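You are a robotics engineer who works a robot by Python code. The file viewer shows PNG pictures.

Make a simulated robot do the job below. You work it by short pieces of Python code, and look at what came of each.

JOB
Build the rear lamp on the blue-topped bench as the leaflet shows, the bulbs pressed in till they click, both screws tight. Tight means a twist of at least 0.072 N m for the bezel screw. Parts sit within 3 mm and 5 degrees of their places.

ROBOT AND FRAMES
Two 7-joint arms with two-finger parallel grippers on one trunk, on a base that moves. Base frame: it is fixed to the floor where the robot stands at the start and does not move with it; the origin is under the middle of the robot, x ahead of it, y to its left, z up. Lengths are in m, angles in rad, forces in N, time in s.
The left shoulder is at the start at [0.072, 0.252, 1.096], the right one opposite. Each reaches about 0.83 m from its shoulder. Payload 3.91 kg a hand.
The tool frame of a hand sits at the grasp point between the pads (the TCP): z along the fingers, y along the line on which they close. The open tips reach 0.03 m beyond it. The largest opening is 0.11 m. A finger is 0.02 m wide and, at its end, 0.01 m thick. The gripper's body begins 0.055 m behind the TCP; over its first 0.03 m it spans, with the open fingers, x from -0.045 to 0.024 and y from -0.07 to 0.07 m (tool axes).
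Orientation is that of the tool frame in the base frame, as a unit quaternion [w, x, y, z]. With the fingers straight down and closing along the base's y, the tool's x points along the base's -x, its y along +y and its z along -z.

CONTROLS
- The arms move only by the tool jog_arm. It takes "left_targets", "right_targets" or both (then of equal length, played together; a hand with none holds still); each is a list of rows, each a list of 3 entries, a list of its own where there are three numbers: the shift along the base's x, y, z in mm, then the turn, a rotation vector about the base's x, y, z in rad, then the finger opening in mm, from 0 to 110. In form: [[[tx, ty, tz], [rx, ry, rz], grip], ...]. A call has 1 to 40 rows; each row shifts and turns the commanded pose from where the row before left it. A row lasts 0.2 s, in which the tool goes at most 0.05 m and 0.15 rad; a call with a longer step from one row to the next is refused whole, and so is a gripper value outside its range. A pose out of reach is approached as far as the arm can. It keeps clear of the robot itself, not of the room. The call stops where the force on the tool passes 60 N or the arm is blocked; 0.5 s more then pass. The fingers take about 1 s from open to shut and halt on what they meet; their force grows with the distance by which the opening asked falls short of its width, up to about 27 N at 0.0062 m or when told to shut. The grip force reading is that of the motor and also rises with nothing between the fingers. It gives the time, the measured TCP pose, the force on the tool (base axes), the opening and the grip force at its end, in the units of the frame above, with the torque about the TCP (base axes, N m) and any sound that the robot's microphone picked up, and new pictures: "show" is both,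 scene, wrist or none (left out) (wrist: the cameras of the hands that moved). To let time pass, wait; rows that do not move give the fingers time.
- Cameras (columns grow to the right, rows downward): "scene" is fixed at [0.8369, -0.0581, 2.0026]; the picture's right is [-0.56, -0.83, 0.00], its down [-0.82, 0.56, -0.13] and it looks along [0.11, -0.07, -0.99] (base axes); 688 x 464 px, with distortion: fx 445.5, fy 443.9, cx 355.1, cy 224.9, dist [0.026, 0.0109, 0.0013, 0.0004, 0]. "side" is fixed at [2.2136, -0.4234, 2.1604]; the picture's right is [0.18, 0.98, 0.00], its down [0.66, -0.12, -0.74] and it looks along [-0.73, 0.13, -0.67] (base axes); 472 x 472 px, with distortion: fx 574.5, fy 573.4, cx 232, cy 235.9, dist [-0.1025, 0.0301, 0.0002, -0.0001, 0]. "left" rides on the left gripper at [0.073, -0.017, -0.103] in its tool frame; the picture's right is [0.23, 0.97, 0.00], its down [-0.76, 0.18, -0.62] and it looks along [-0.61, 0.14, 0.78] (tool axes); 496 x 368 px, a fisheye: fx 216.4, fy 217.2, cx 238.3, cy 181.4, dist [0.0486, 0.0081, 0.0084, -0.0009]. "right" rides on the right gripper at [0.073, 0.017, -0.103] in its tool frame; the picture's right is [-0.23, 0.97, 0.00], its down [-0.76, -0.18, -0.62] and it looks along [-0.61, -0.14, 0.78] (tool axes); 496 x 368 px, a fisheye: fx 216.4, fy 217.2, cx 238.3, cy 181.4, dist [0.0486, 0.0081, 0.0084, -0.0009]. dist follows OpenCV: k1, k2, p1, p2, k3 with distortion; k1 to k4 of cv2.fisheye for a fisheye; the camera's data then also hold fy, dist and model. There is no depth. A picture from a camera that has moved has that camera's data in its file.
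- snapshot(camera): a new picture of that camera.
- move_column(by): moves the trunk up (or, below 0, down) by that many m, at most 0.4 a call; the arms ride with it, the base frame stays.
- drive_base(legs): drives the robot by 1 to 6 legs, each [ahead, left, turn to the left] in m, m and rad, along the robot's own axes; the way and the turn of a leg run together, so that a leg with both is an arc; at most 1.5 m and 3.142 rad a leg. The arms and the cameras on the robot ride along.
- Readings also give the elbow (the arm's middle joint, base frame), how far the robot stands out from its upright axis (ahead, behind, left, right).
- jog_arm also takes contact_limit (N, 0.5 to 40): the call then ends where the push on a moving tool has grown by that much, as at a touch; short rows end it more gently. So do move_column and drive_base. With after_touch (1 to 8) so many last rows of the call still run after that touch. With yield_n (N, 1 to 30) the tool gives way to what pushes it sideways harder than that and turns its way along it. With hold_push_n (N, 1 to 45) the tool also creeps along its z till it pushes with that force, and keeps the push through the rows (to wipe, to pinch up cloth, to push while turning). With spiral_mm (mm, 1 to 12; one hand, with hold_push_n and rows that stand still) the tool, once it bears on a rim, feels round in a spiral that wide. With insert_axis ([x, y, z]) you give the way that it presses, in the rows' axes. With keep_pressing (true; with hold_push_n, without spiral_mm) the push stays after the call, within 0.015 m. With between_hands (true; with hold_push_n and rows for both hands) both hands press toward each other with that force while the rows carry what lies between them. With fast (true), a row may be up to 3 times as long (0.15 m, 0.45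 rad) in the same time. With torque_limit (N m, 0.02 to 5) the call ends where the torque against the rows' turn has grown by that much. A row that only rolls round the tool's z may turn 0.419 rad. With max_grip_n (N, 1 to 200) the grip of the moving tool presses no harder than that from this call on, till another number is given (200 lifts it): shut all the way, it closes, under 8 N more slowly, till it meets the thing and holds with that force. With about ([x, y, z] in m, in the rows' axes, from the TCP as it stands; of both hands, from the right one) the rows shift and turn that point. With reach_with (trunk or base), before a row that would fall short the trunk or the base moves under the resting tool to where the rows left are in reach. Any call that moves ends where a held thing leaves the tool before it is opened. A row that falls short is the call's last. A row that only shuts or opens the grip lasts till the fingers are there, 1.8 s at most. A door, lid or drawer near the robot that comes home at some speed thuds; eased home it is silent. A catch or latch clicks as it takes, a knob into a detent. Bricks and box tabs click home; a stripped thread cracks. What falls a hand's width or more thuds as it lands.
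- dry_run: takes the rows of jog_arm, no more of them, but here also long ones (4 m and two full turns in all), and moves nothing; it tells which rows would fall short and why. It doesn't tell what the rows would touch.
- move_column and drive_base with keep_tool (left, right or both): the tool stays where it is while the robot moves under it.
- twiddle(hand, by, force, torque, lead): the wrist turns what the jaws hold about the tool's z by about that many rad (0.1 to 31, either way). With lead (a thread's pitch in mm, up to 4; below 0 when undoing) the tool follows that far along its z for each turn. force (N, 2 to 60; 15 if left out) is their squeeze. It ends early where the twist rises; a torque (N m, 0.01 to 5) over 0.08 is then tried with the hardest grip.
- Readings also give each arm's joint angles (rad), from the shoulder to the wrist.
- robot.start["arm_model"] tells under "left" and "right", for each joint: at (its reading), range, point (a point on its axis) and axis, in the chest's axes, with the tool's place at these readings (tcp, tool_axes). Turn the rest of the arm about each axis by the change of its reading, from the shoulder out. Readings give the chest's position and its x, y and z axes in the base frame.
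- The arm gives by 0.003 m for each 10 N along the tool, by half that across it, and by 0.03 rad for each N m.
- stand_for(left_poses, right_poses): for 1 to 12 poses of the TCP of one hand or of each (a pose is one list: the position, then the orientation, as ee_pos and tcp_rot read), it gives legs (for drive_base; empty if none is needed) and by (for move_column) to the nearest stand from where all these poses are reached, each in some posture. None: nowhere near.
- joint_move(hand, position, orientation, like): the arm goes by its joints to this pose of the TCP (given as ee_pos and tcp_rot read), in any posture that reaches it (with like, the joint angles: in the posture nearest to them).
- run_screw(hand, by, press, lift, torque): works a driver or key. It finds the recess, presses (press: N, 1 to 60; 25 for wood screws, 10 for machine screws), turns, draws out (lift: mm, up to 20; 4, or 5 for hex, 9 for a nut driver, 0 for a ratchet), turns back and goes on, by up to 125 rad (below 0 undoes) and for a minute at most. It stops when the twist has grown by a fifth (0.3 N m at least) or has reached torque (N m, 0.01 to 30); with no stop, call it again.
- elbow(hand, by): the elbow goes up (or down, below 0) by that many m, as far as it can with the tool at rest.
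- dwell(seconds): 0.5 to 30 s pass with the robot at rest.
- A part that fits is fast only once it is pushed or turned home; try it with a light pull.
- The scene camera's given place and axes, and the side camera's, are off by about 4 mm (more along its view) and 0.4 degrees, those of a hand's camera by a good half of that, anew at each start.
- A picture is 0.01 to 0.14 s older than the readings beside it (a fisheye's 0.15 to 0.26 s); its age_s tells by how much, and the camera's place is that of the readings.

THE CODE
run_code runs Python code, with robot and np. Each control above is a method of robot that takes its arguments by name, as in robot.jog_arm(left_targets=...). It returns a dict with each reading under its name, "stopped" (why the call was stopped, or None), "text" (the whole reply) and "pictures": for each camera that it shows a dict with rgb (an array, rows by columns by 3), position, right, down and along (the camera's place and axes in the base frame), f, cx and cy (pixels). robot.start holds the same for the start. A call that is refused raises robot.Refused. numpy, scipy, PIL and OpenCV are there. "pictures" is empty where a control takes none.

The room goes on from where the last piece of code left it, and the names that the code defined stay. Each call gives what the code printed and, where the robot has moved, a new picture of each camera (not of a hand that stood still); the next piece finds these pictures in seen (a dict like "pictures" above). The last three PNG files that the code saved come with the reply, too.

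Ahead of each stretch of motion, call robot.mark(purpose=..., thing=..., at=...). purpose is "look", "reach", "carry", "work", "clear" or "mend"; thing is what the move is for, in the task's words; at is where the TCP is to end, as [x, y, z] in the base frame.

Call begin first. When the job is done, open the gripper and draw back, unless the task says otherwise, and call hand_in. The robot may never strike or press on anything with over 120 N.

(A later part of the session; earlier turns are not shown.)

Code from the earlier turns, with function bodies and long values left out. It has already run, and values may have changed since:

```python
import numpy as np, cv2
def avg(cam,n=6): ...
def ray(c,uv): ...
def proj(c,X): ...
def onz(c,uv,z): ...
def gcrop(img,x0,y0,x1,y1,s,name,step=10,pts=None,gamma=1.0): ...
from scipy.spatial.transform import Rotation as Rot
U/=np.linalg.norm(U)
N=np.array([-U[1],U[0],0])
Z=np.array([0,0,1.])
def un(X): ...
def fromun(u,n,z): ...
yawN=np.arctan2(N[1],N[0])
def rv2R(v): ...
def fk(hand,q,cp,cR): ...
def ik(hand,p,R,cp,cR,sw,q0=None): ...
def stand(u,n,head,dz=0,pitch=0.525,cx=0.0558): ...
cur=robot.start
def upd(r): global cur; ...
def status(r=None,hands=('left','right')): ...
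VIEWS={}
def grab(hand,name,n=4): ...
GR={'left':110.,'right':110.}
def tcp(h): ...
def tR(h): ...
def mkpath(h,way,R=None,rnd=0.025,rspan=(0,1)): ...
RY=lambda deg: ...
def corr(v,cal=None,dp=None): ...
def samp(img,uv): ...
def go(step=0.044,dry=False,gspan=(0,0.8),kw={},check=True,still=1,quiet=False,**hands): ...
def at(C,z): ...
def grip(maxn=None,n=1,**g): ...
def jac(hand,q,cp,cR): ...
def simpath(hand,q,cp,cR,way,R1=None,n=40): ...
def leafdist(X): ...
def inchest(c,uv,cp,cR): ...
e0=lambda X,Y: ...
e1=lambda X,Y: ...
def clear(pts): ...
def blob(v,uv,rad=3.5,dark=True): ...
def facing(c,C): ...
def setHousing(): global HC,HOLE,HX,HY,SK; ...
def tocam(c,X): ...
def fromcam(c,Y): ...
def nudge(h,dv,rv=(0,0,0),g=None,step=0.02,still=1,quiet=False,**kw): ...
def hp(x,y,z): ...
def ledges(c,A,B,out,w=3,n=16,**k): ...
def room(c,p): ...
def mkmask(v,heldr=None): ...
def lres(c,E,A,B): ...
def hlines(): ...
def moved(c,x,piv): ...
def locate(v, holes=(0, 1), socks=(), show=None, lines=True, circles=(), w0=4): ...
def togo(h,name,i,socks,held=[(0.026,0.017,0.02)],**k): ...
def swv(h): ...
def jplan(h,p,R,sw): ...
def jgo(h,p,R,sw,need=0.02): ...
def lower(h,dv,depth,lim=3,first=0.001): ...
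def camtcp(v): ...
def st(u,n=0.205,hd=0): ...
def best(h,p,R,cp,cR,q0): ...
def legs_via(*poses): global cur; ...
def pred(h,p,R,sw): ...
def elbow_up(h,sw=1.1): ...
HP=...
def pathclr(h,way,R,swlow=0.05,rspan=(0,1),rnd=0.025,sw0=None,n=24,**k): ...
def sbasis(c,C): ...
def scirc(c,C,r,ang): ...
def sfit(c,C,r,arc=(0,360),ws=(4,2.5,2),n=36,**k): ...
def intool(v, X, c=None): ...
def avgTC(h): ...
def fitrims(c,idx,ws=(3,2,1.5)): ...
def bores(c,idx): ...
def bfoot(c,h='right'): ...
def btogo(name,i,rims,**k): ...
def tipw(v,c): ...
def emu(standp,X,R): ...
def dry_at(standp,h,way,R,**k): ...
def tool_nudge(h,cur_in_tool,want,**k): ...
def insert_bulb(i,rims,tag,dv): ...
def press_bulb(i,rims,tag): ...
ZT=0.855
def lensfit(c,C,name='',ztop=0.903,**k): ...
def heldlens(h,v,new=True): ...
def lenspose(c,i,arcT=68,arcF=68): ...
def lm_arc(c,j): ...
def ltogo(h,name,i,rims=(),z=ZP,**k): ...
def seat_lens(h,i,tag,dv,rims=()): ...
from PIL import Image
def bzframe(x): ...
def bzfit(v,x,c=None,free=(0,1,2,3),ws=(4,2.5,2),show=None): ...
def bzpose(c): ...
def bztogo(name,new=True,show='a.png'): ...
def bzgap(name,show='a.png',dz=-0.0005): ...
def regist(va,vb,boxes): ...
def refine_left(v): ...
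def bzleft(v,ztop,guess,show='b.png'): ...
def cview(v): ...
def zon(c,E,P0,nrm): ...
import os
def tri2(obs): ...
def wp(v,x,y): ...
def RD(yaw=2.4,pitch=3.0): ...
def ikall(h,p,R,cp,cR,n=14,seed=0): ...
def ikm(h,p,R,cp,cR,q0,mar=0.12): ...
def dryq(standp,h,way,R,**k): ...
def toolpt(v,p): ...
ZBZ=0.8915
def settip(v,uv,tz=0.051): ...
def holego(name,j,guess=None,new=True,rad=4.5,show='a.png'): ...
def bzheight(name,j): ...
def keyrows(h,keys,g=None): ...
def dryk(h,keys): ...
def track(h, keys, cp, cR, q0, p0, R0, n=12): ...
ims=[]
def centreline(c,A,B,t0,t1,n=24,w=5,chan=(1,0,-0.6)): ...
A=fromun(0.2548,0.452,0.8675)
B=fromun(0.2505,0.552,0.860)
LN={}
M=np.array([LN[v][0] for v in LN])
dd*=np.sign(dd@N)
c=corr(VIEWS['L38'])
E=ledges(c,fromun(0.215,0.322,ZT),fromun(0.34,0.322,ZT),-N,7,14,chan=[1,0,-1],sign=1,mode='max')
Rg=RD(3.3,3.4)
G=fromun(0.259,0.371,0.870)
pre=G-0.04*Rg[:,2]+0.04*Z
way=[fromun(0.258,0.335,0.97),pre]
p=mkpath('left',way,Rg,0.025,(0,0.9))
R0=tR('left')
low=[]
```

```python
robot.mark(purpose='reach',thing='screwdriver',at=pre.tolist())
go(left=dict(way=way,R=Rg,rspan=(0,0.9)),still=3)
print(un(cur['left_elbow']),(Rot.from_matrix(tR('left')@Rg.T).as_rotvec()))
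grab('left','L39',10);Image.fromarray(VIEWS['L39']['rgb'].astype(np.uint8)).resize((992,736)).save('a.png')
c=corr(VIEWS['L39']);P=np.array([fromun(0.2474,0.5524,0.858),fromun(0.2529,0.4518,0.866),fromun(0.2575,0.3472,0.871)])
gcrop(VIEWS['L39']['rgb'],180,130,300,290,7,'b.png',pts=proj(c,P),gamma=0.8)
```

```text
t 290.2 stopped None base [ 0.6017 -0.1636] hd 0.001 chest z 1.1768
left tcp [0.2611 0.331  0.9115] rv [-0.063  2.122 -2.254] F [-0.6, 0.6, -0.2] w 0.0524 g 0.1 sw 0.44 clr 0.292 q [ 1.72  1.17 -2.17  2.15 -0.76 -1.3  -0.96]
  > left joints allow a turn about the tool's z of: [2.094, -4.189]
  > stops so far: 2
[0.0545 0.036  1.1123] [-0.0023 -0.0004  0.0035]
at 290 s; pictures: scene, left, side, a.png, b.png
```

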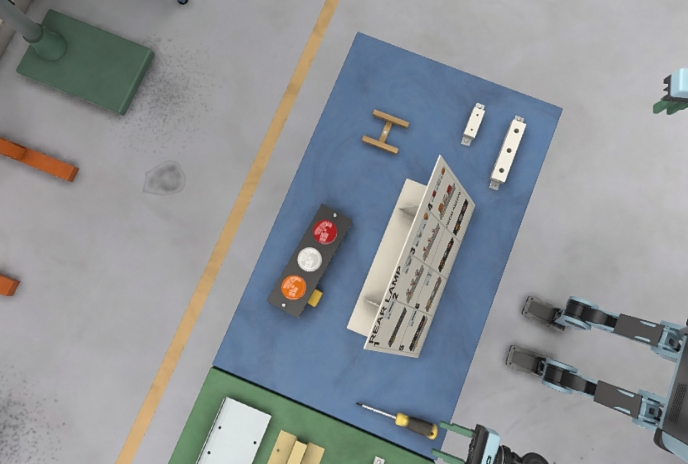

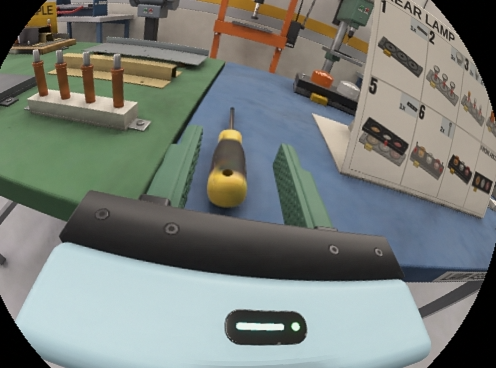

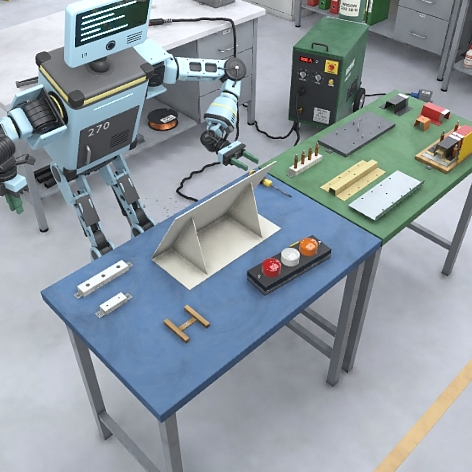

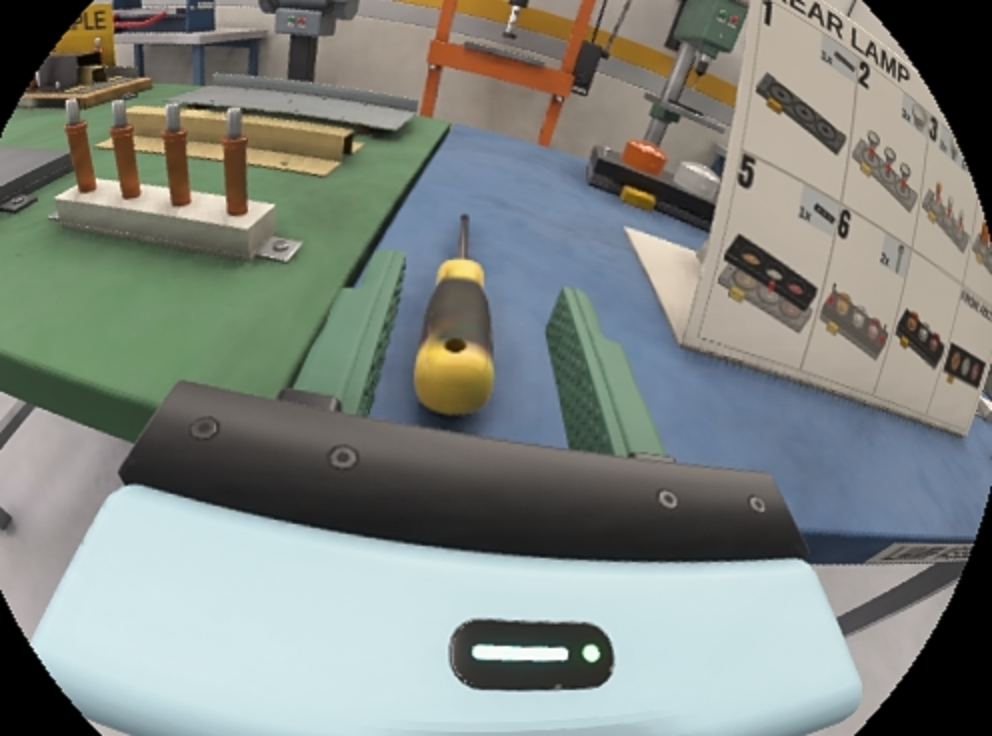

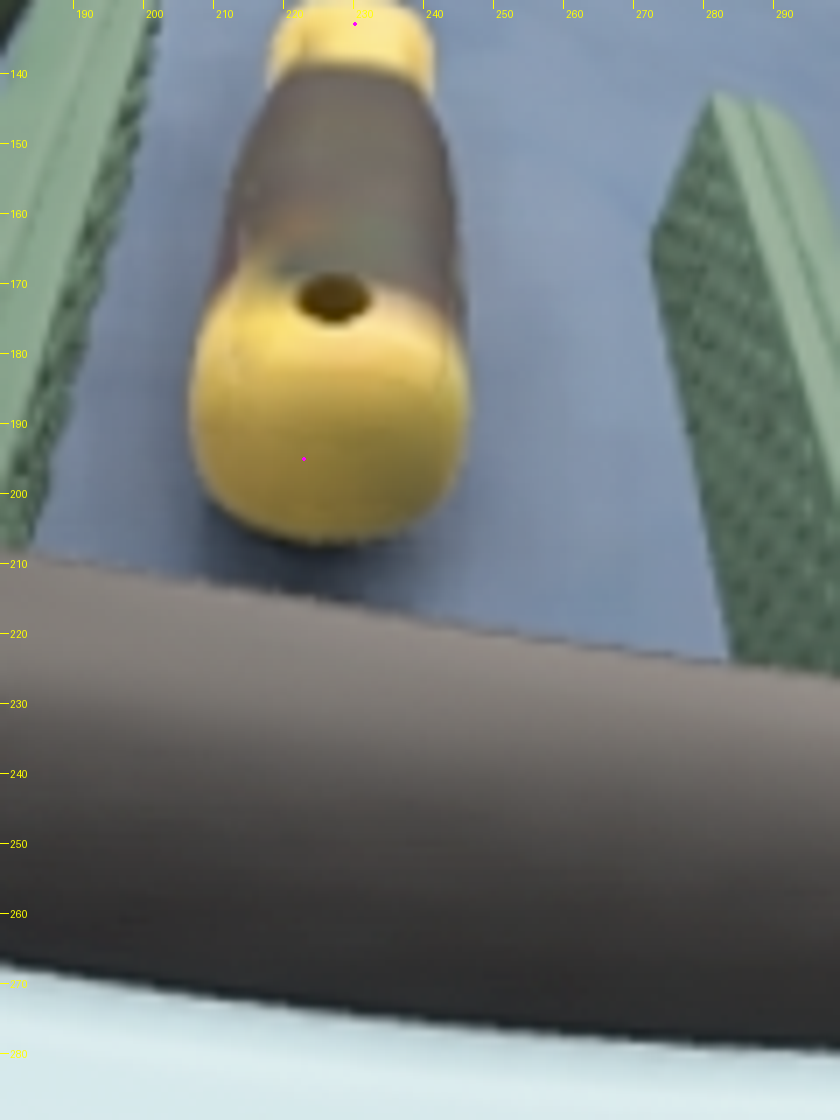

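```python
gcrop(VIEWS['L39']['rgb'],212,98,252,148,16,'a.png',step=5,pts=proj(c,P),gamma=0.8)
HH=tri2(dict(L38=(259.7,87.4),L39=(227.2,172.2)))
TT=tri2(dict(L38=(381.5,29.6),L39=(232.3,107.5)))
TT2=tri2(dict(L38=(381.5,29.6),L39=(232.3,107.5),L37=(232.8,199),R74=(70,63),D5=(291,196)))
E=ledges(c,fromun(0.33,0.322,ZT),fromun(0.45,0.322,ZT),-N,5,14,mode='max');print(np.array([un(x) for x in onz(c,E,ZT)])[::3,:2].round(4).tolist())
E=centreline(c,P[1],P[0],0.3,0.9,w=4,chan=(0,0,-1));d=ray(c,E);nn=np.linalg.svd(d)[2][2];print(un(nn),nn@Rg[:,2])
for uv in [(226.3,189),(229.8,137)]: print(uv,un(onz(c,uv,0.871 if uv[1]>150 else 0.867)))
print(un(camtcp('L39')))
```

```text
[0.2568 0.3624 0.8815] [ 0.2  0.3 -0.2  0. ]
[0.2478 0.5543 0.8547] [-0.1 -0.2  0.3 -0. ]
[0.2473 0.5522 0.8566] [-0.7 -0.1  0.1 -0.7 -0.2  0.6  0.1 -0.3  0.4  1.4]
[[0.3581, 0.3231], [0.3965, 0.3258], [0.4393, 0.3196]]
[0.9753 0.0953 0.1991] 0.027135528819199065
(226.3, 189) [0.2593 0.3546 0.871 ]
(229.8, 137) [0.2534 0.4409 0.867 ]
[0.2618 0.3305 0.911 ]
at 290 s; pictures: a.png
```

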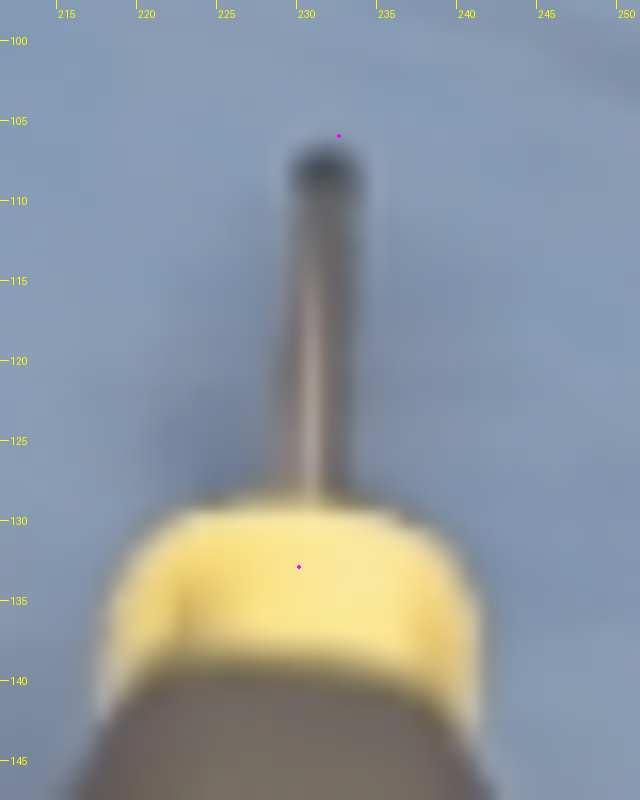

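```python
Rg=RD(3.3,3.7)
Gs=fromun(0.2584,0.369,0.8680)
dv=Gs+0.0028*Z-camtcp('L39');print(un(dv))
robot.mark(purpose='reach',thing='screwdriver',at=(tcp('left')+dv).tolist())
rv=Rot.from_matrix(RD(3.3,3.7)@RD(3.3,3.4).T).as_rotvec()
nudge('left',dv,rv=rv,g=46,step=0.016,still=3)
grab('left','L40',10);c=corr(VIEWS['L40']);print(un(camtcp('L40')),(Rot.from_matrix(tR('left')@Rg.T).as_rotvec()))
gcrop(VIEWS['L40']['rgb'],170,70,310,240,6,'a.png',pts=proj(c,np.array([HH,TT]+[toolpt('L40',[0,0,z]) for z in(0,0.04,0.083,0.183)])),gamma=0.8)
```

```text
[-0.0034  0.0385 -0.0402]
t 292.1 stopped None base [ 0.6017 -0.1636] hd 0.001 chest z 1.1768
left tcp [0.2597 0.3704 0.8701] rv [-0.055  2.113 -2.261] F [-0.6, 0.0, -0.2] w 0.0462 g 0.1 sw 0.47 clr 0.254 q [ 1.65  1.05 -2.14  1.94 -0.76 -1.25 -0.86]
  > left joints allow a turn about the tool's z of: [2.269, -4.189]
  > stops so far: 2
[0.2598 0.3703 0.8704] [-0.0064 -0.0011  0.0009]
at 292 s; pictures: scene, left, side, a.png
```

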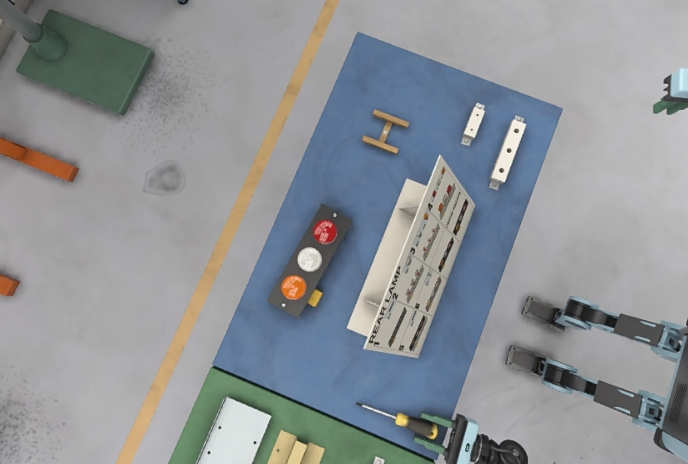

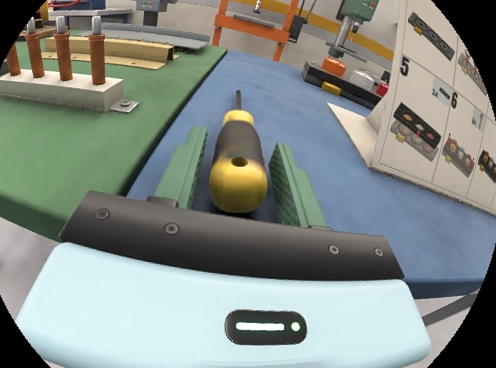

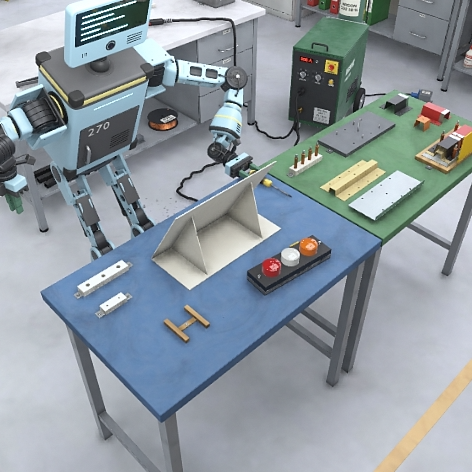

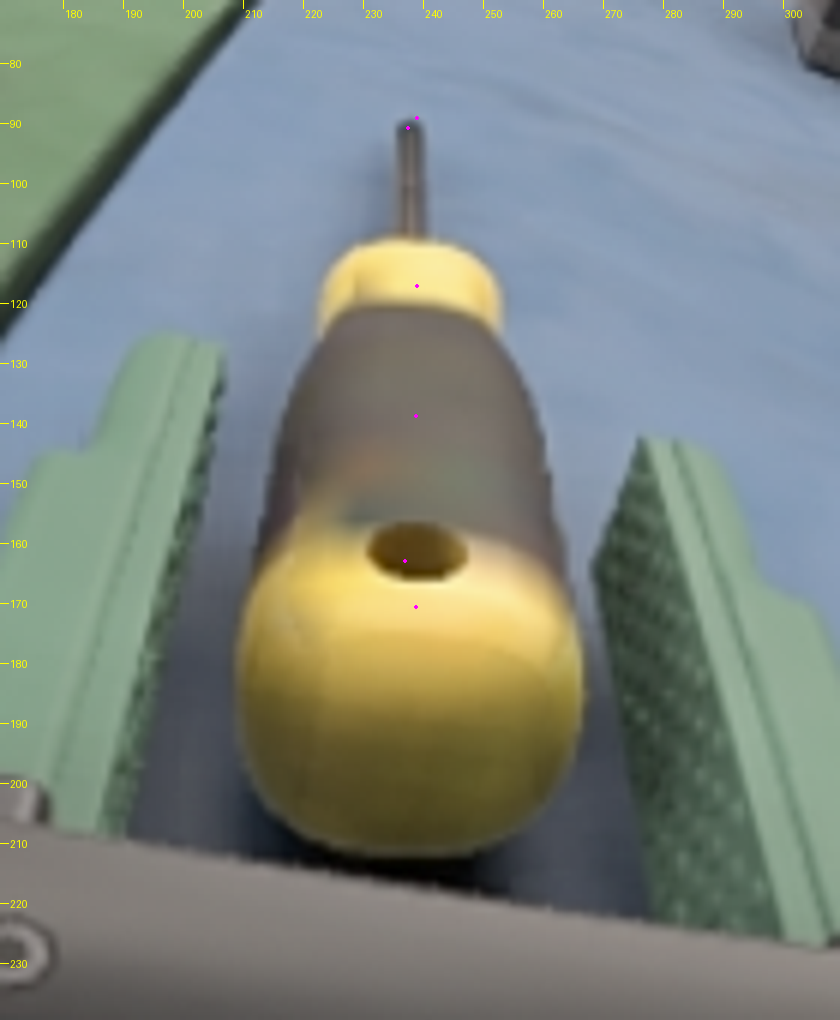

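```python
d=(-0.0004*U-0.0017*Z)*1000
upd(robot.jog_arm(left_targets=[[d.tolist(),[0,0,0],40.],[[0,0,0],[0,0,0],40.]],contact_limit=5));GR['left']=40.;status(hands=('left',))
grip(maxn=200,n=3,left=0)
print([l for l in cur['text'].split('\n') if 'left_torque' in l.lower() or 'sound' in l.lower() or 'left_mean' in l])
grab('left','L41',10);c=corr(VIEWS['L41']);print(un(camtcp('L41')),(Rot.from_matrix(tR('left')@Rg.T).as_rotvec()))
gcrop(VIEWS['L41']['rgb'],170,70,310,240,6,'a.png',pts=proj(c,np.array([toolpt('L41',[0.0138,0,-0.008])]+[toolpt('L41',[0,0,z]) for z in(0,0.04,0.083,0.183)])),gamma=0.8)
```

```text
t 292.7 stopped None base [ 0.6017 -0.1637] hd 0.001 chest z 1.1767
left tcp [0.2588 0.37   0.8683] rv [-0.058  2.112 -2.259] F [0.2, 0.1, 0.5] w 0.0415 g 0.0 sw 0.47 clr 0.254 q [ 1.64  1.05 -2.14  1.94 -0.76 -1.25 -0.85]
  > left joints allow a turn about the tool's z of: [2.269, -4.189]
  > stops so far: 2
t 293.7 stopped None base [ 0.6017 -0.1636] hd 0.001 chest z 1.1768
left tcp [0.2589 0.3699 0.8684] rv [-0.056  2.11  -2.264] F [0.1, -0.9, -0.3] w 0.033 g 26.8 sw 0.47 clr 0.254 q [ 1.64  1.05 -2.14  1.94 -0.77 -1.25 -0.85]
  > left joints allow a turn about the tool's z of: [2.269, -4.189]
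  > stops so far: 2
['left_mean force: [-0.14, -0.15, 0.04]', 'left_torque: [0.02, -0.02, -0.01]']
[0.2588 0.3696 0.8684] [-0.0072  0.0016  0.0009]
at 294 s; pictures: scene, left, side, a.png
```

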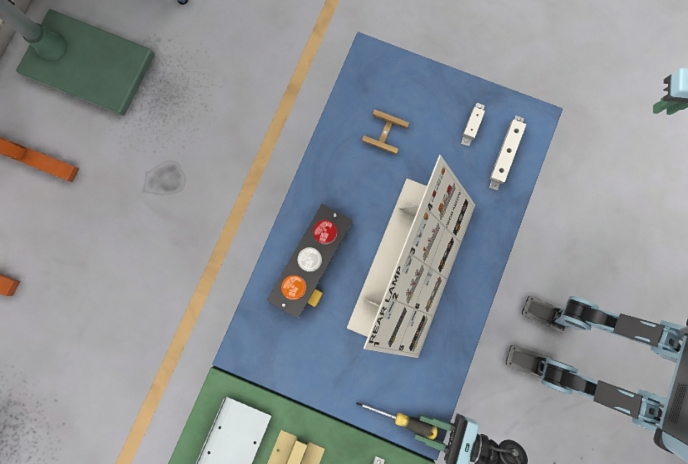

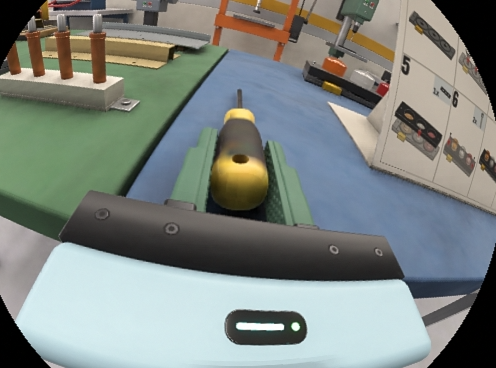

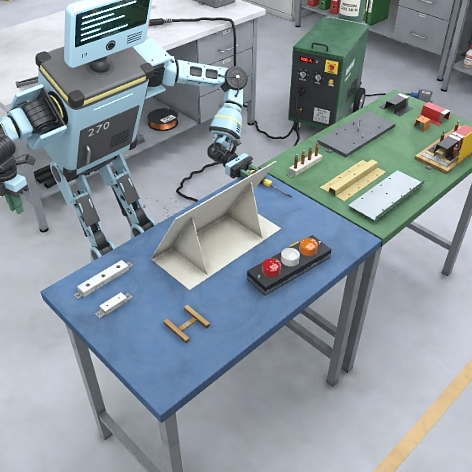

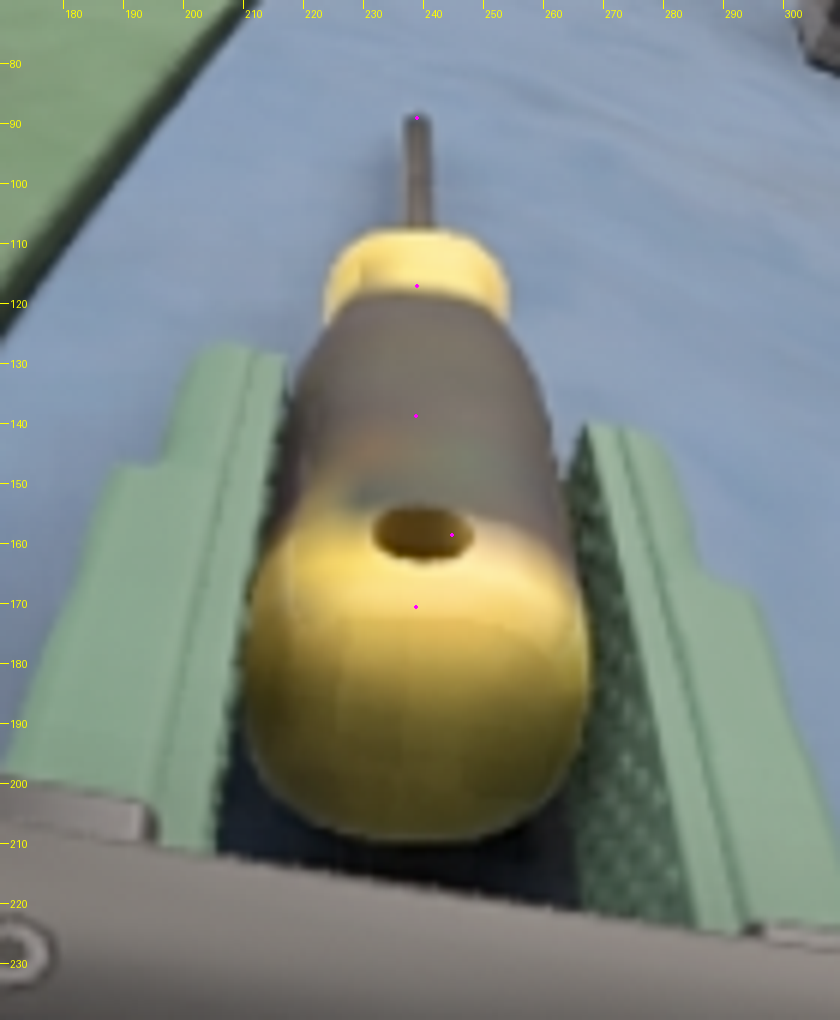

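```python
GP=(tcp('left').copy(),Rg.copy());GPc=camtcp('L41').copy()
DL=0.1835
way=[tcp('left')+0.035*Z-0.004*N,fromun(0.275,0.375,1.02),fromun(0.295,0.385,1.135)]
Rv=RY(-96.7);rs=(0.13,1.0)
p=mkpath('left',way,Rv,0.03,rs);R0=tR('left')
for f in np.linspace(0,1,9):
    X=p['X'][int(f*399)];Rr=rv2R(p['rv']*np.clip((f-rs[0])/(rs[1]-rs[0]),0,1))@R0;print(un(X).round(3),'tip',un(X+DL*Rr[:,2]).round(3))
go(left=dict(way=way,R=Rv,rspan=rs,rnd=0.03),dry=True)
SCs=(0.6017,0.243,0.0)
for j in(0,1):
    for yw in(-96.7,-60):
        print(j,yw,dryk('left',[(way[-1],Rv)]+[emu(SCs,at(HOLE[j],z),RY(yw)) for z in(1.125,1.075)]))
    cp,cR=stand(SCs[0],SCs[1],yawN,0.068,0.418,0.037)
    for sw in(-0.1,0.2):
        q,e=ik('left',at(HOLE[j],1.075),RY(-60),cp,cR,sw,[2.1,0,-1.7,1.2,1.7,-1.5,0]);print('   ',q.round(2),round(e,4),round(clear(fk('left',q,cp,cR)[2]),3))
```

```text
[0.259 0.37  0.868] tip [0.248 0.553 0.856]
[0.26  0.368 0.901] tip [0.25  0.551 0.888]
[0.264 0.369 0.935] tip [0.23  0.543 0.89 ]
[0.268 0.371 0.968] tip [0.218 0.528 0.888]
[0.273 0.374 1.002] tip [0.215 0.506 0.889]
[0.278 0.376 1.035] tip [0.222 0.478 0.893]
[0.283 0.379 1.068] tip [0.238 0.447 0.904]
[0.289 0.382 1.102] tip [0.263 0.415 0.923]
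[0.295 0.385 1.135] tip [0.295 0.385 0.952]
21 rows: every row is in reach
0 -96.7 every row is in reach
0 -60 every row is in reach
    [ 2.09  0.58 -1.43  1.45  1.63 -1.78 -0.17] 0.0 0.115
    [ 2.32  0.58 -1.78  1.45  1.85 -1.58 -0.2 ] 0.0 0.131
1 -96.7 every row is in reach
1 -60 every row is in reach
    [ 2.09 -0.04 -1.39  1.11  1.58 -1.77  0.11] 0.0 0.022
    [ 2.24 -0.03 -1.65  1.11  1.83 -1.61  0.09] 0.0 0.059
at 294 s; pictures: scene, side
```

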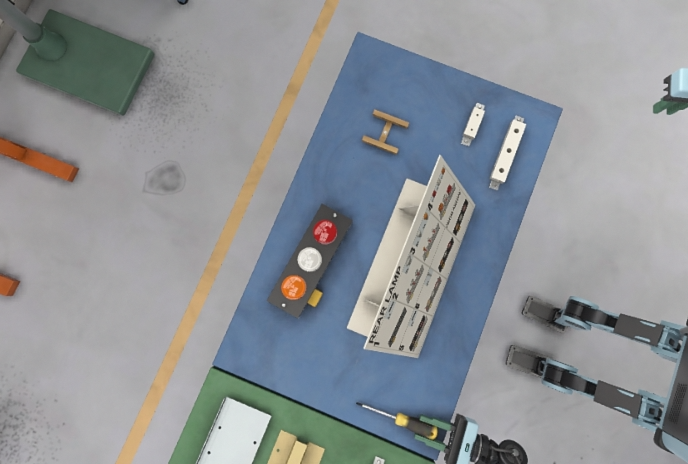

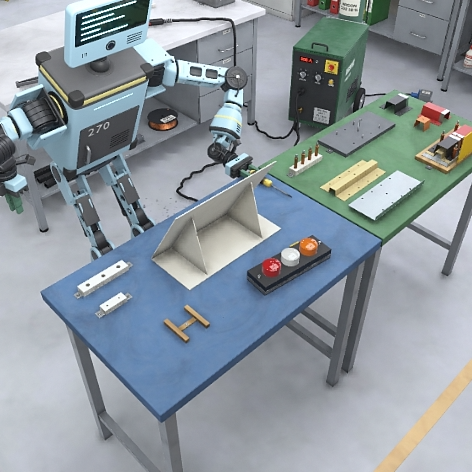

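```python
robot.mark(purpose='carry',thing='screwdriver',at=way[-1].tolist())
go(left=dict(way=way,R=Rv,rspan=rs,rnd=0.03),still=2)
grab('left','L42',16);c=corr(VIEWS['L42'])
gcrop(VIEWS['L42']['rgb'],200,70,280,190,8,'a.png',pts=proj(c,np.array([toolpt('L42',[0,0,z]) for z in(0,0.04,0.083,0.1835)])),gamma=0.8)
for sp in[(0.6017,0.243,0),(0.58,0.245,0),(0.56,0.245,0),(0.56,0.24,-0.1),(0.56,0.235,-0.18),(0.58,0.24,-0.1),(0.545,0.23,-0.15)]:
    cp,cR=stand(sp[0],sp[1],yawN+sp[2],0.068,0.418,0.037);o=[]
    for z in(1.125,1.075):
      for sw in(-0.2,0,0.2):
        q,e=ik('left',at(HOLE[1],z),RY(-60),cp,cR,sw,[2.1,0,-1.7,1.2,1.7,-1.5,0]);o.append(round(float(clear(fk('left',q,cp,cR)[2])),3) if e<1e-3 else None)
    print(sp,o,q.round(2))
```

```text
t 298.2 stopped None base [ 0.6017 -0.1636] hd 0.001 chest z 1.1776
left tcp [0.2945 0.3845 1.1366] rv [ 0.     0.    -1.689] F [0.7, 0.3, -0.7] w 0.033 g 27.1 sw -0.09 clr 0.274 q [ 2.24  0.8  -1.5   1.46  1.73 -1.85 -1.  ]
  > left joints allow a turn about the tool's z of: [1.92, -4.014]
  > stops so far: 2
(0.6017, 0.243, 0) [0.034, 0.057, 0.079, 0.009, 0.035, 0.059] [ 2.24 -0.03 -1.65  1.11  1.83 -1.61  0.09]
(0.58, 0.245, 0) [0.036, 0.057, 0.078, 0.011, 0.035, 0.058] [ 2.23 -0.1  -1.64  1.04  1.83 -1.62  0.08]
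(0.56, 0.245, 0) [0.038, 0.058, 0.076, 0.011, 0.034, 0.056] [ 2.23 -0.17 -1.64  0.94  1.83 -1.62  0.07]
(0.56, 0.24, -0.1) [0.034, 0.056, 0.076, 0.013, 0.036, 0.059] [ 2.24 -0.01 -1.65  1.1   1.83 -1.61  0.15]
(0.56, 0.235, -0.18) [0.031, 0.054, 0.075, 0.013, 0.037, 0.059] [ 2.25  0.11 -1.67  1.2   1.84 -1.6   0.21]
(0.58, 0.24, -0.1) [0.031, 0.054, 0.077, 0.01, 0.035, 0.059] [ 2.24  0.06 -1.66  1.18  1.83 -1.6   0.17]
(0.545, 0.23, -0.15) [0.035, 0.056, 0.076, 0.014, 0.037, 0.058] [ 2.24  0.   -1.66  1.06  1.83 -1.61  0.15]
at 298 s; pictures: scene, left, side, a.png
```

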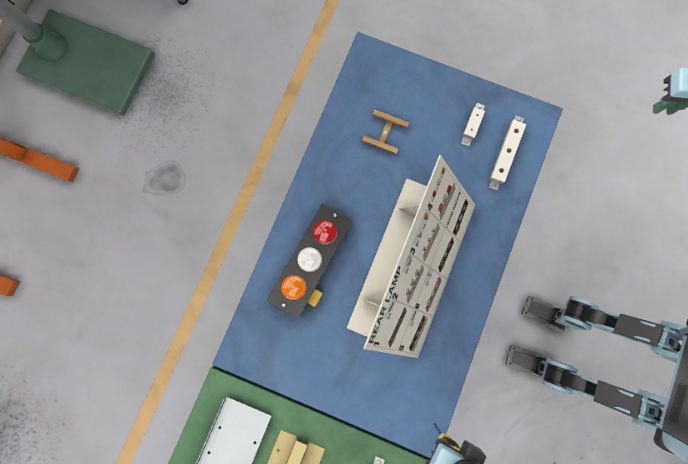

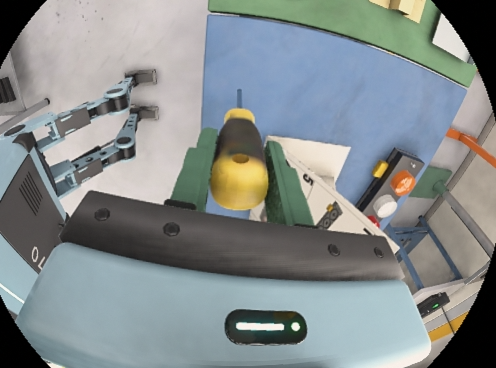

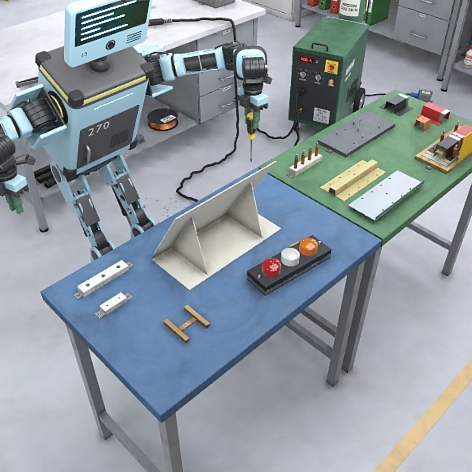

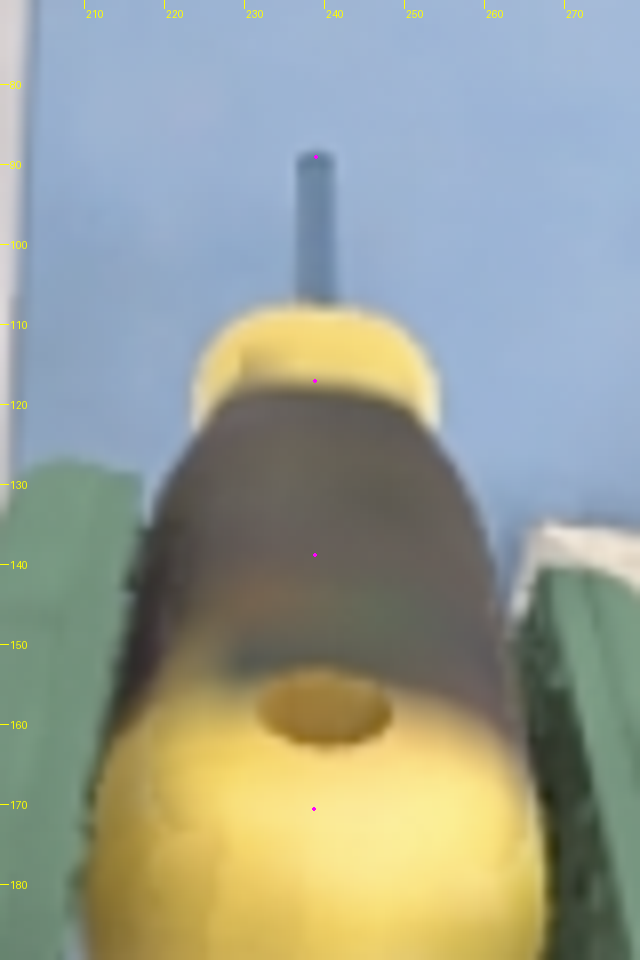

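```python
robot.mark(purpose='carry',thing='screwdriver',at=fromun(0.295,0.79,1.135).tolist())
upd(robot.drive_base(legs=legs_via(SCs)));status()
grab('left','L43',10);c=corr(VIEWS['L43'])
p=proj(c,at(HOLE[0],0.899));print(p)
gcrop(VIEWS['L43']['rgb'],170,70,330,230,6,'a.png',pts=p,gamma=0.8)
```

```text
t 301.1 stopped None base [0.5982 0.2502] hd 0.007 chest z 1.177
left tcp [0.2871 0.789  1.1358] rv [ 0.001  0.002 -1.682] F [0.1, -0.4, -1.1] w 0.033 g 26.4 sw -0.09 clr 0.195 q [ 2.24  0.8  -1.5   1.46  1.73 -1.85 -1.  ]
right tcp [1.1093 0.599  1.0975] rv [-0.002  0.001 -1.295] F [0.2, -0.6, -0.2] w 0.0173 g 0.0 sw -0.27 clr 0.222 q [ 2.75  1.62 -1.95  1.95 -1.44  1.95 -1.47]
  > stops so far: 2
[239.958  145.6444]
at 301 s; pictures: scene, right, left, side, a.png
```

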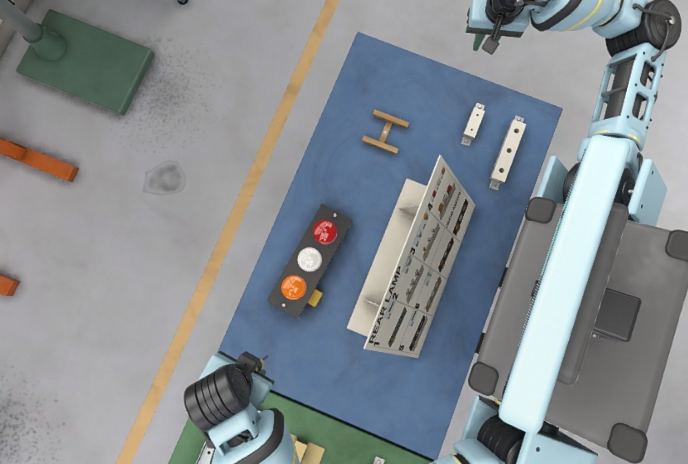

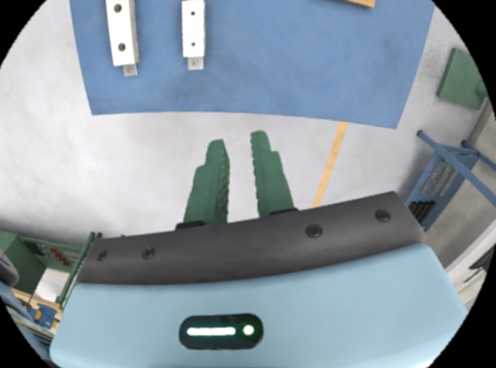

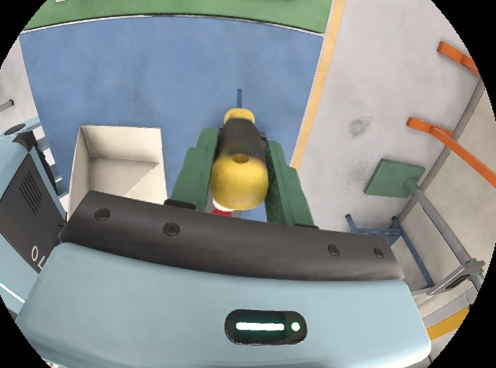

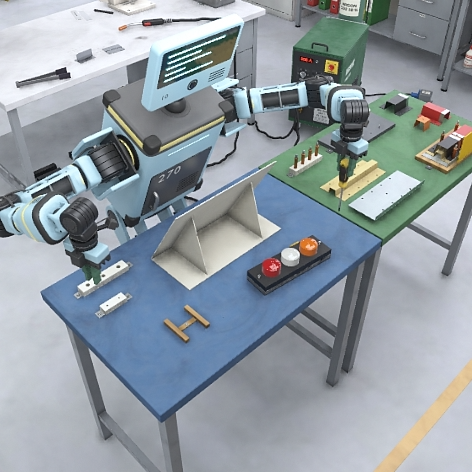

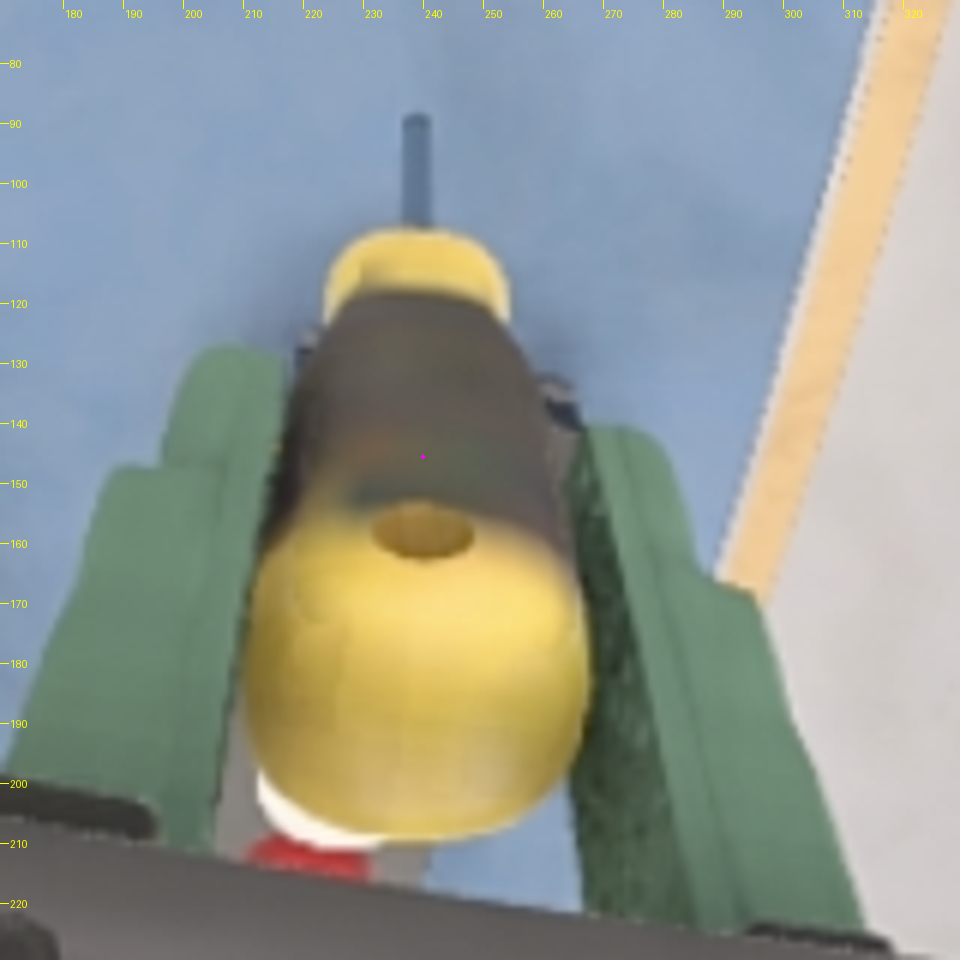

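```python
ZH=0.899
way=[fromun(0.37,0.80,1.13),at(HOLE[0],ZH+DL+0.030)]
robot.mark(purpose='carry',thing='screwdriver',at=way[-1].tolist())
go(left=dict(way=way,R=RY(-55)),still=3)
grab('left','L44',16);c=corr(VIEWS['L44'])
p=proj(c,at(HOLE[0],ZH));print(p)
gcrop(VIEWS['L44']['rgb'],215,65,265,115,18,'a.png',step=5,pts=np.array([p,proj(c,toolpt('L44',[0,0,DL]))]),gamma=0.8)
```

```text
t 303.3 stopped None base [0.5981 0.2505] hd 0.007 chest z 1.1801
left tcp [0.4036 0.8054 1.1143] rv [ 0.001  0.002 -0.965] F [-0.2, -0.3, -1.5] w 0.0326 g 27.2 sw -0.01 clr 0.140 q [ 2.2   0.56 -1.53  1.41  1.74 -1.76 -0.1 ]
  > left joints allow a turn about the tool's z of: [2.793, -3.142]
  > stops so far: 2
[239.1941  83.9269]
at 303 s; pictures: scene, left, side, a.png
```

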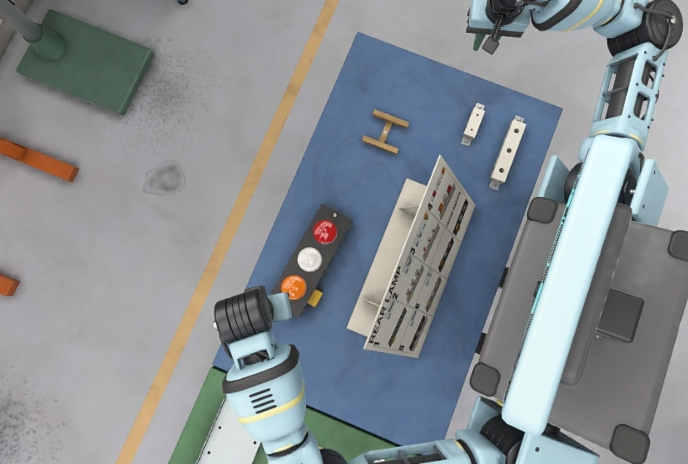

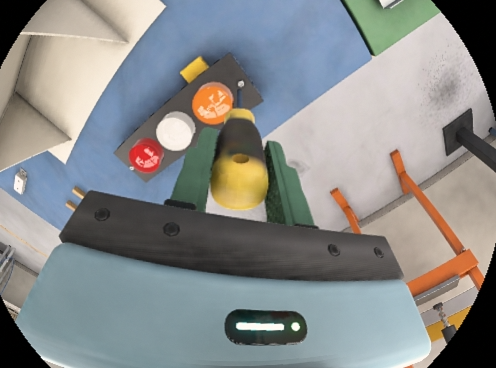

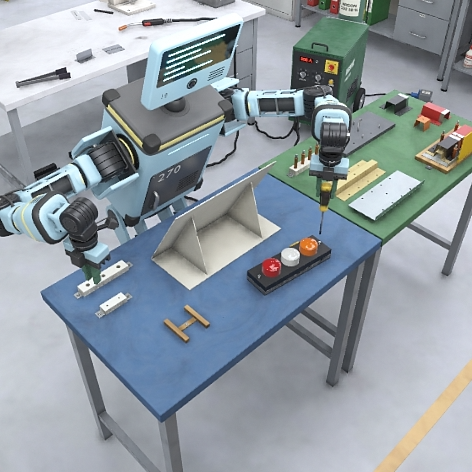

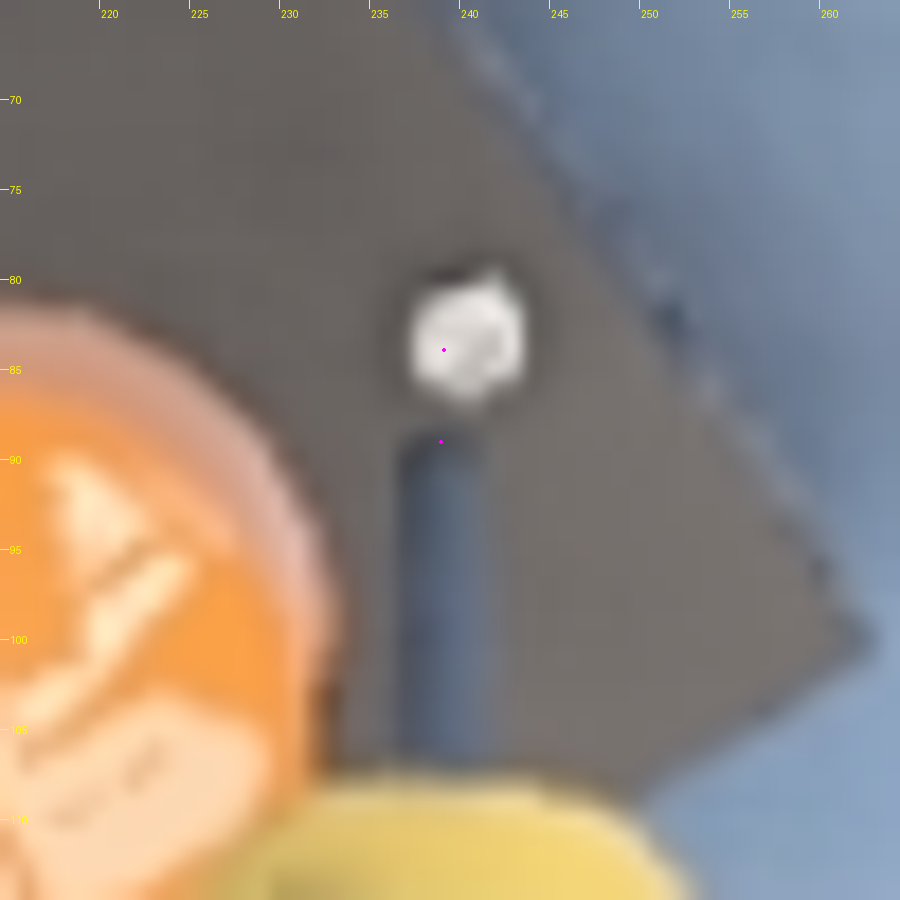

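```python
T=toolpt('L44',[0,0,DL]);X=onz(c,[240.5,83.6],ZH);dv=X-T;print(un(X),un(dv)*1e3)
nudge('left',dv+[0,0,0.0065],still=3)
grab('left','L45',16);c=corr(VIEWS['L45']);T=toolpt('L45',[0,0,DL]);print(un(T))
gcrop(VIEWS['L45']['rgb'],222,72,256,106,22,'a.png',step=5,pts=np.array([proj(c,at(T,ZH)),proj(c,T)]),gamma=0.8)
D=avg('side',32);VIEWS['D6']=dict(D,hand='side');cd=corr(VIEWS['D6']);p=proj(cd,T)
gcrop(D['rgb'],int(p[0])-15,int(p[1])-18,int(p[0])+15,int(p[1])+14,24,'b.png',step=5,pts=proj(cd,np.array([T,at(HOLE[0],ZH),at(HOLE[0],ZBZ)])))
```

```text
[0.4015 0.8063 0.899 ] [ -1.8898   1.0981 -29.8905]
t 304.4 stopped None base [0.5981 0.2505] hd 0.007 chest z 1.1725
left tcp [0.4018 0.8074 1.0892] rv [-0.003 -0.001 -0.956] F [0.2, -0.3, -1.2] w 0.0326 g 26.4 sw -0.01 clr 0.128 q [ 2.19  0.57 -1.53  1.44  1.72 -1.74 -0.09]
  > left joints allow a turn about the tool's z of: [2.793, -3.142]
  > stops so far: 2
[0.4018 0.8072 0.9062]
at 304 s; pictures: scene, left, side, a.png, b.png
```

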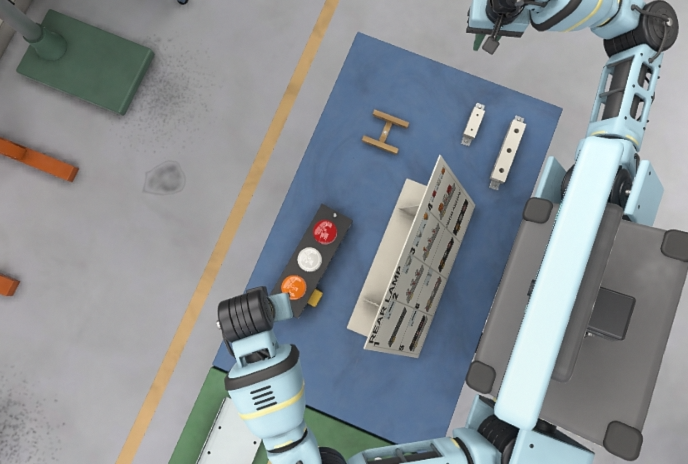

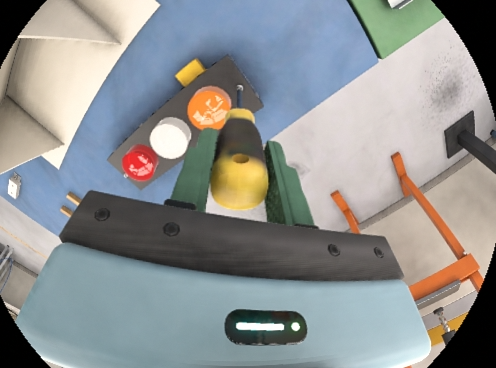

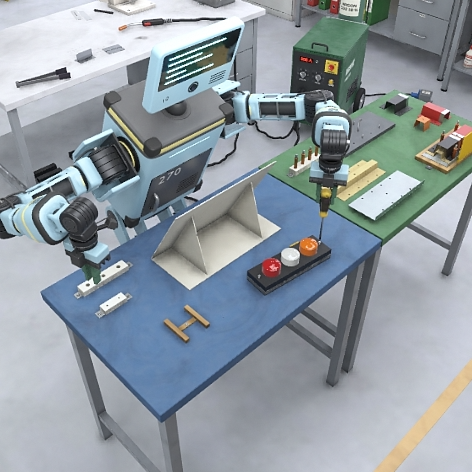

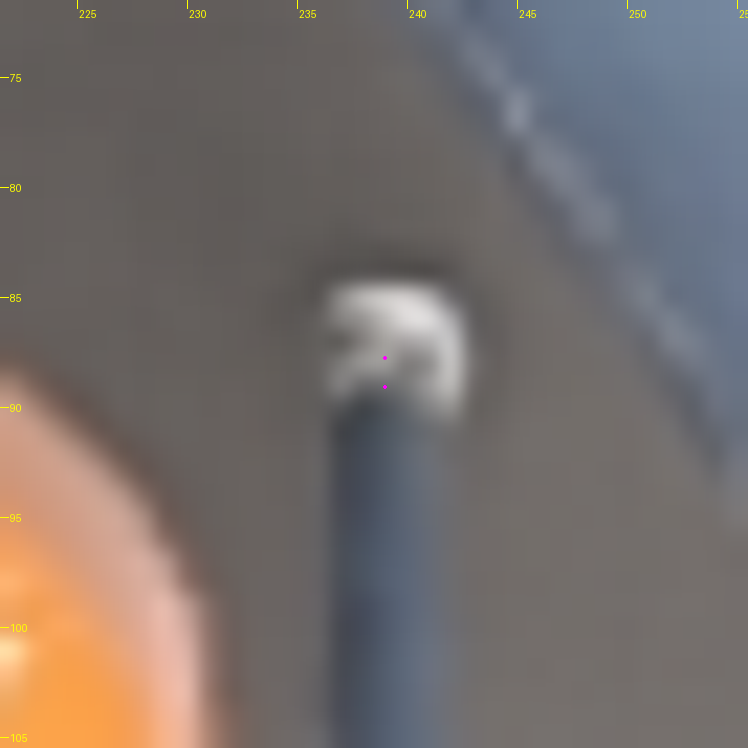

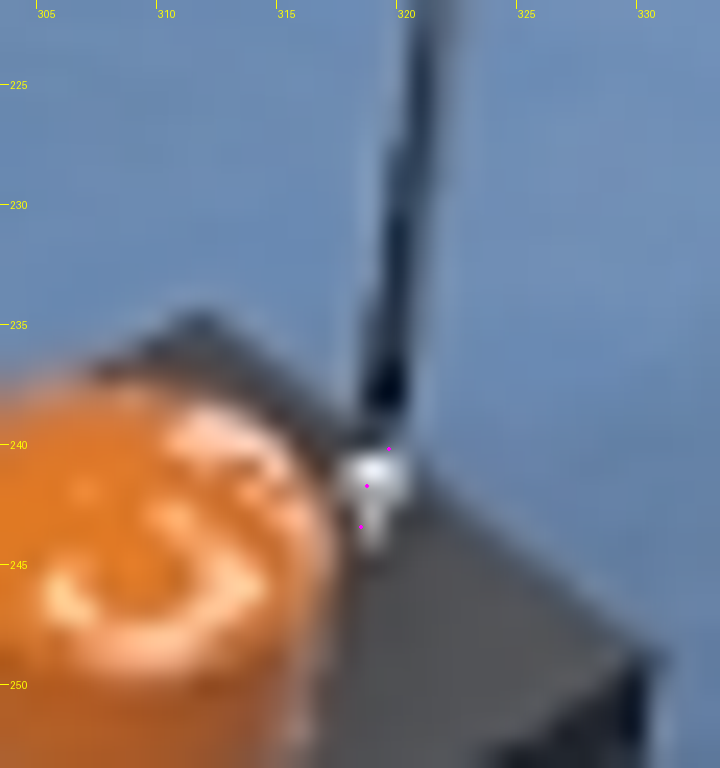

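```python
robot.mark(purpose='work',thing='bezel screw',at=at(HOLE[0],0.892+DL).tolist())
t0=cur['time'];upd(robot.run_screw(hand='left',by=70,press=10,lift=4,torque=0.10));status(hands=('left',))
print(cur['text'])
grab('left','L46',12);c=corr(VIEWS['L46']);T=toolpt('L46',[0,0,DL]);print(un(T))
gcrop(VIEWS['L46']['rgb'],212,62,266,116,16,'a.png',step=5,pts=np.array([proj(c,T)]),gamma=0.8)
D=avg('side',32);VIEWS['D7']=dict(D,hand='side')
gcrop(D['rgb'],304,222,334,254,24,'b.png',step=5)
```

```text
t 358.2 stopped None base [0.5981 0.2505] hd 0.007 chest z 1.1691
left tcp [0.4012 0.8082 1.0826] rv [-0.     0.01  -3.065] F [0.2, 0.3, -0.5] w 0.0326 g 27.1 sw -0.20 clr 0.114 q [ 2.05  0.56 -1.3   1.45  1.57 -1.86 -2.18]
  > stops so far: 2
  > turned: 12.374
time: 358.2
left_ee_pos: [0.895, 0.1147, 1.0826]
left_tcp_rot: [-0.001, 0.945, 0.326, 0.003]
left_wrist_force: [0.2, 0.3, -0.5]
left_torque: [-0.01, -0.03, 0.0]
left_gripper_width: 0.0326
left_grip_force: 27.1
left_joint angles: [2.046, 0.56, -1.302, 1.449, 1.571, -1.864, -2.183]
left_elbow: [0.6049, 0.1702, 1.1831]
right_ee_pos: [1.1136, -0.5906, 1.098]
right_tcp_rot: [-0.001, 0.346, 0.938, 0.0]
right_wrist_force: [-0.4, -0.5, -0.2]
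right_torque: [-0.01, 0.01, -0.01]
right_gripper_width: 0.0173
right_grip_force: 0.0
right_joint angles: [2.782, 1.613, -1.929, 1.95, -1.433, 1.976, -1.468]
right_elbow: [0.9307, -0.8013, 1.1594]
trunk travel left (down, up): [-0.423, 0.092]
robot x, y, heading: [0.5403, -0.3586, 0.595]
stands out: [0.662, 0.281, 0.48, 0.648]
chest position: [0.571, -0.3396, 1.1691]
chest axes: [[0.7529, 0.5119, -0.4137], [-0.5623, 0.8269, 0.0], [0.3421, 0.2327, 0.9104]]
stops so far: 2
turned: 12.374
[0.4028 0.8098 0.8993]
at 358 s; pictures: scene, left, side, a.png, b.png
```

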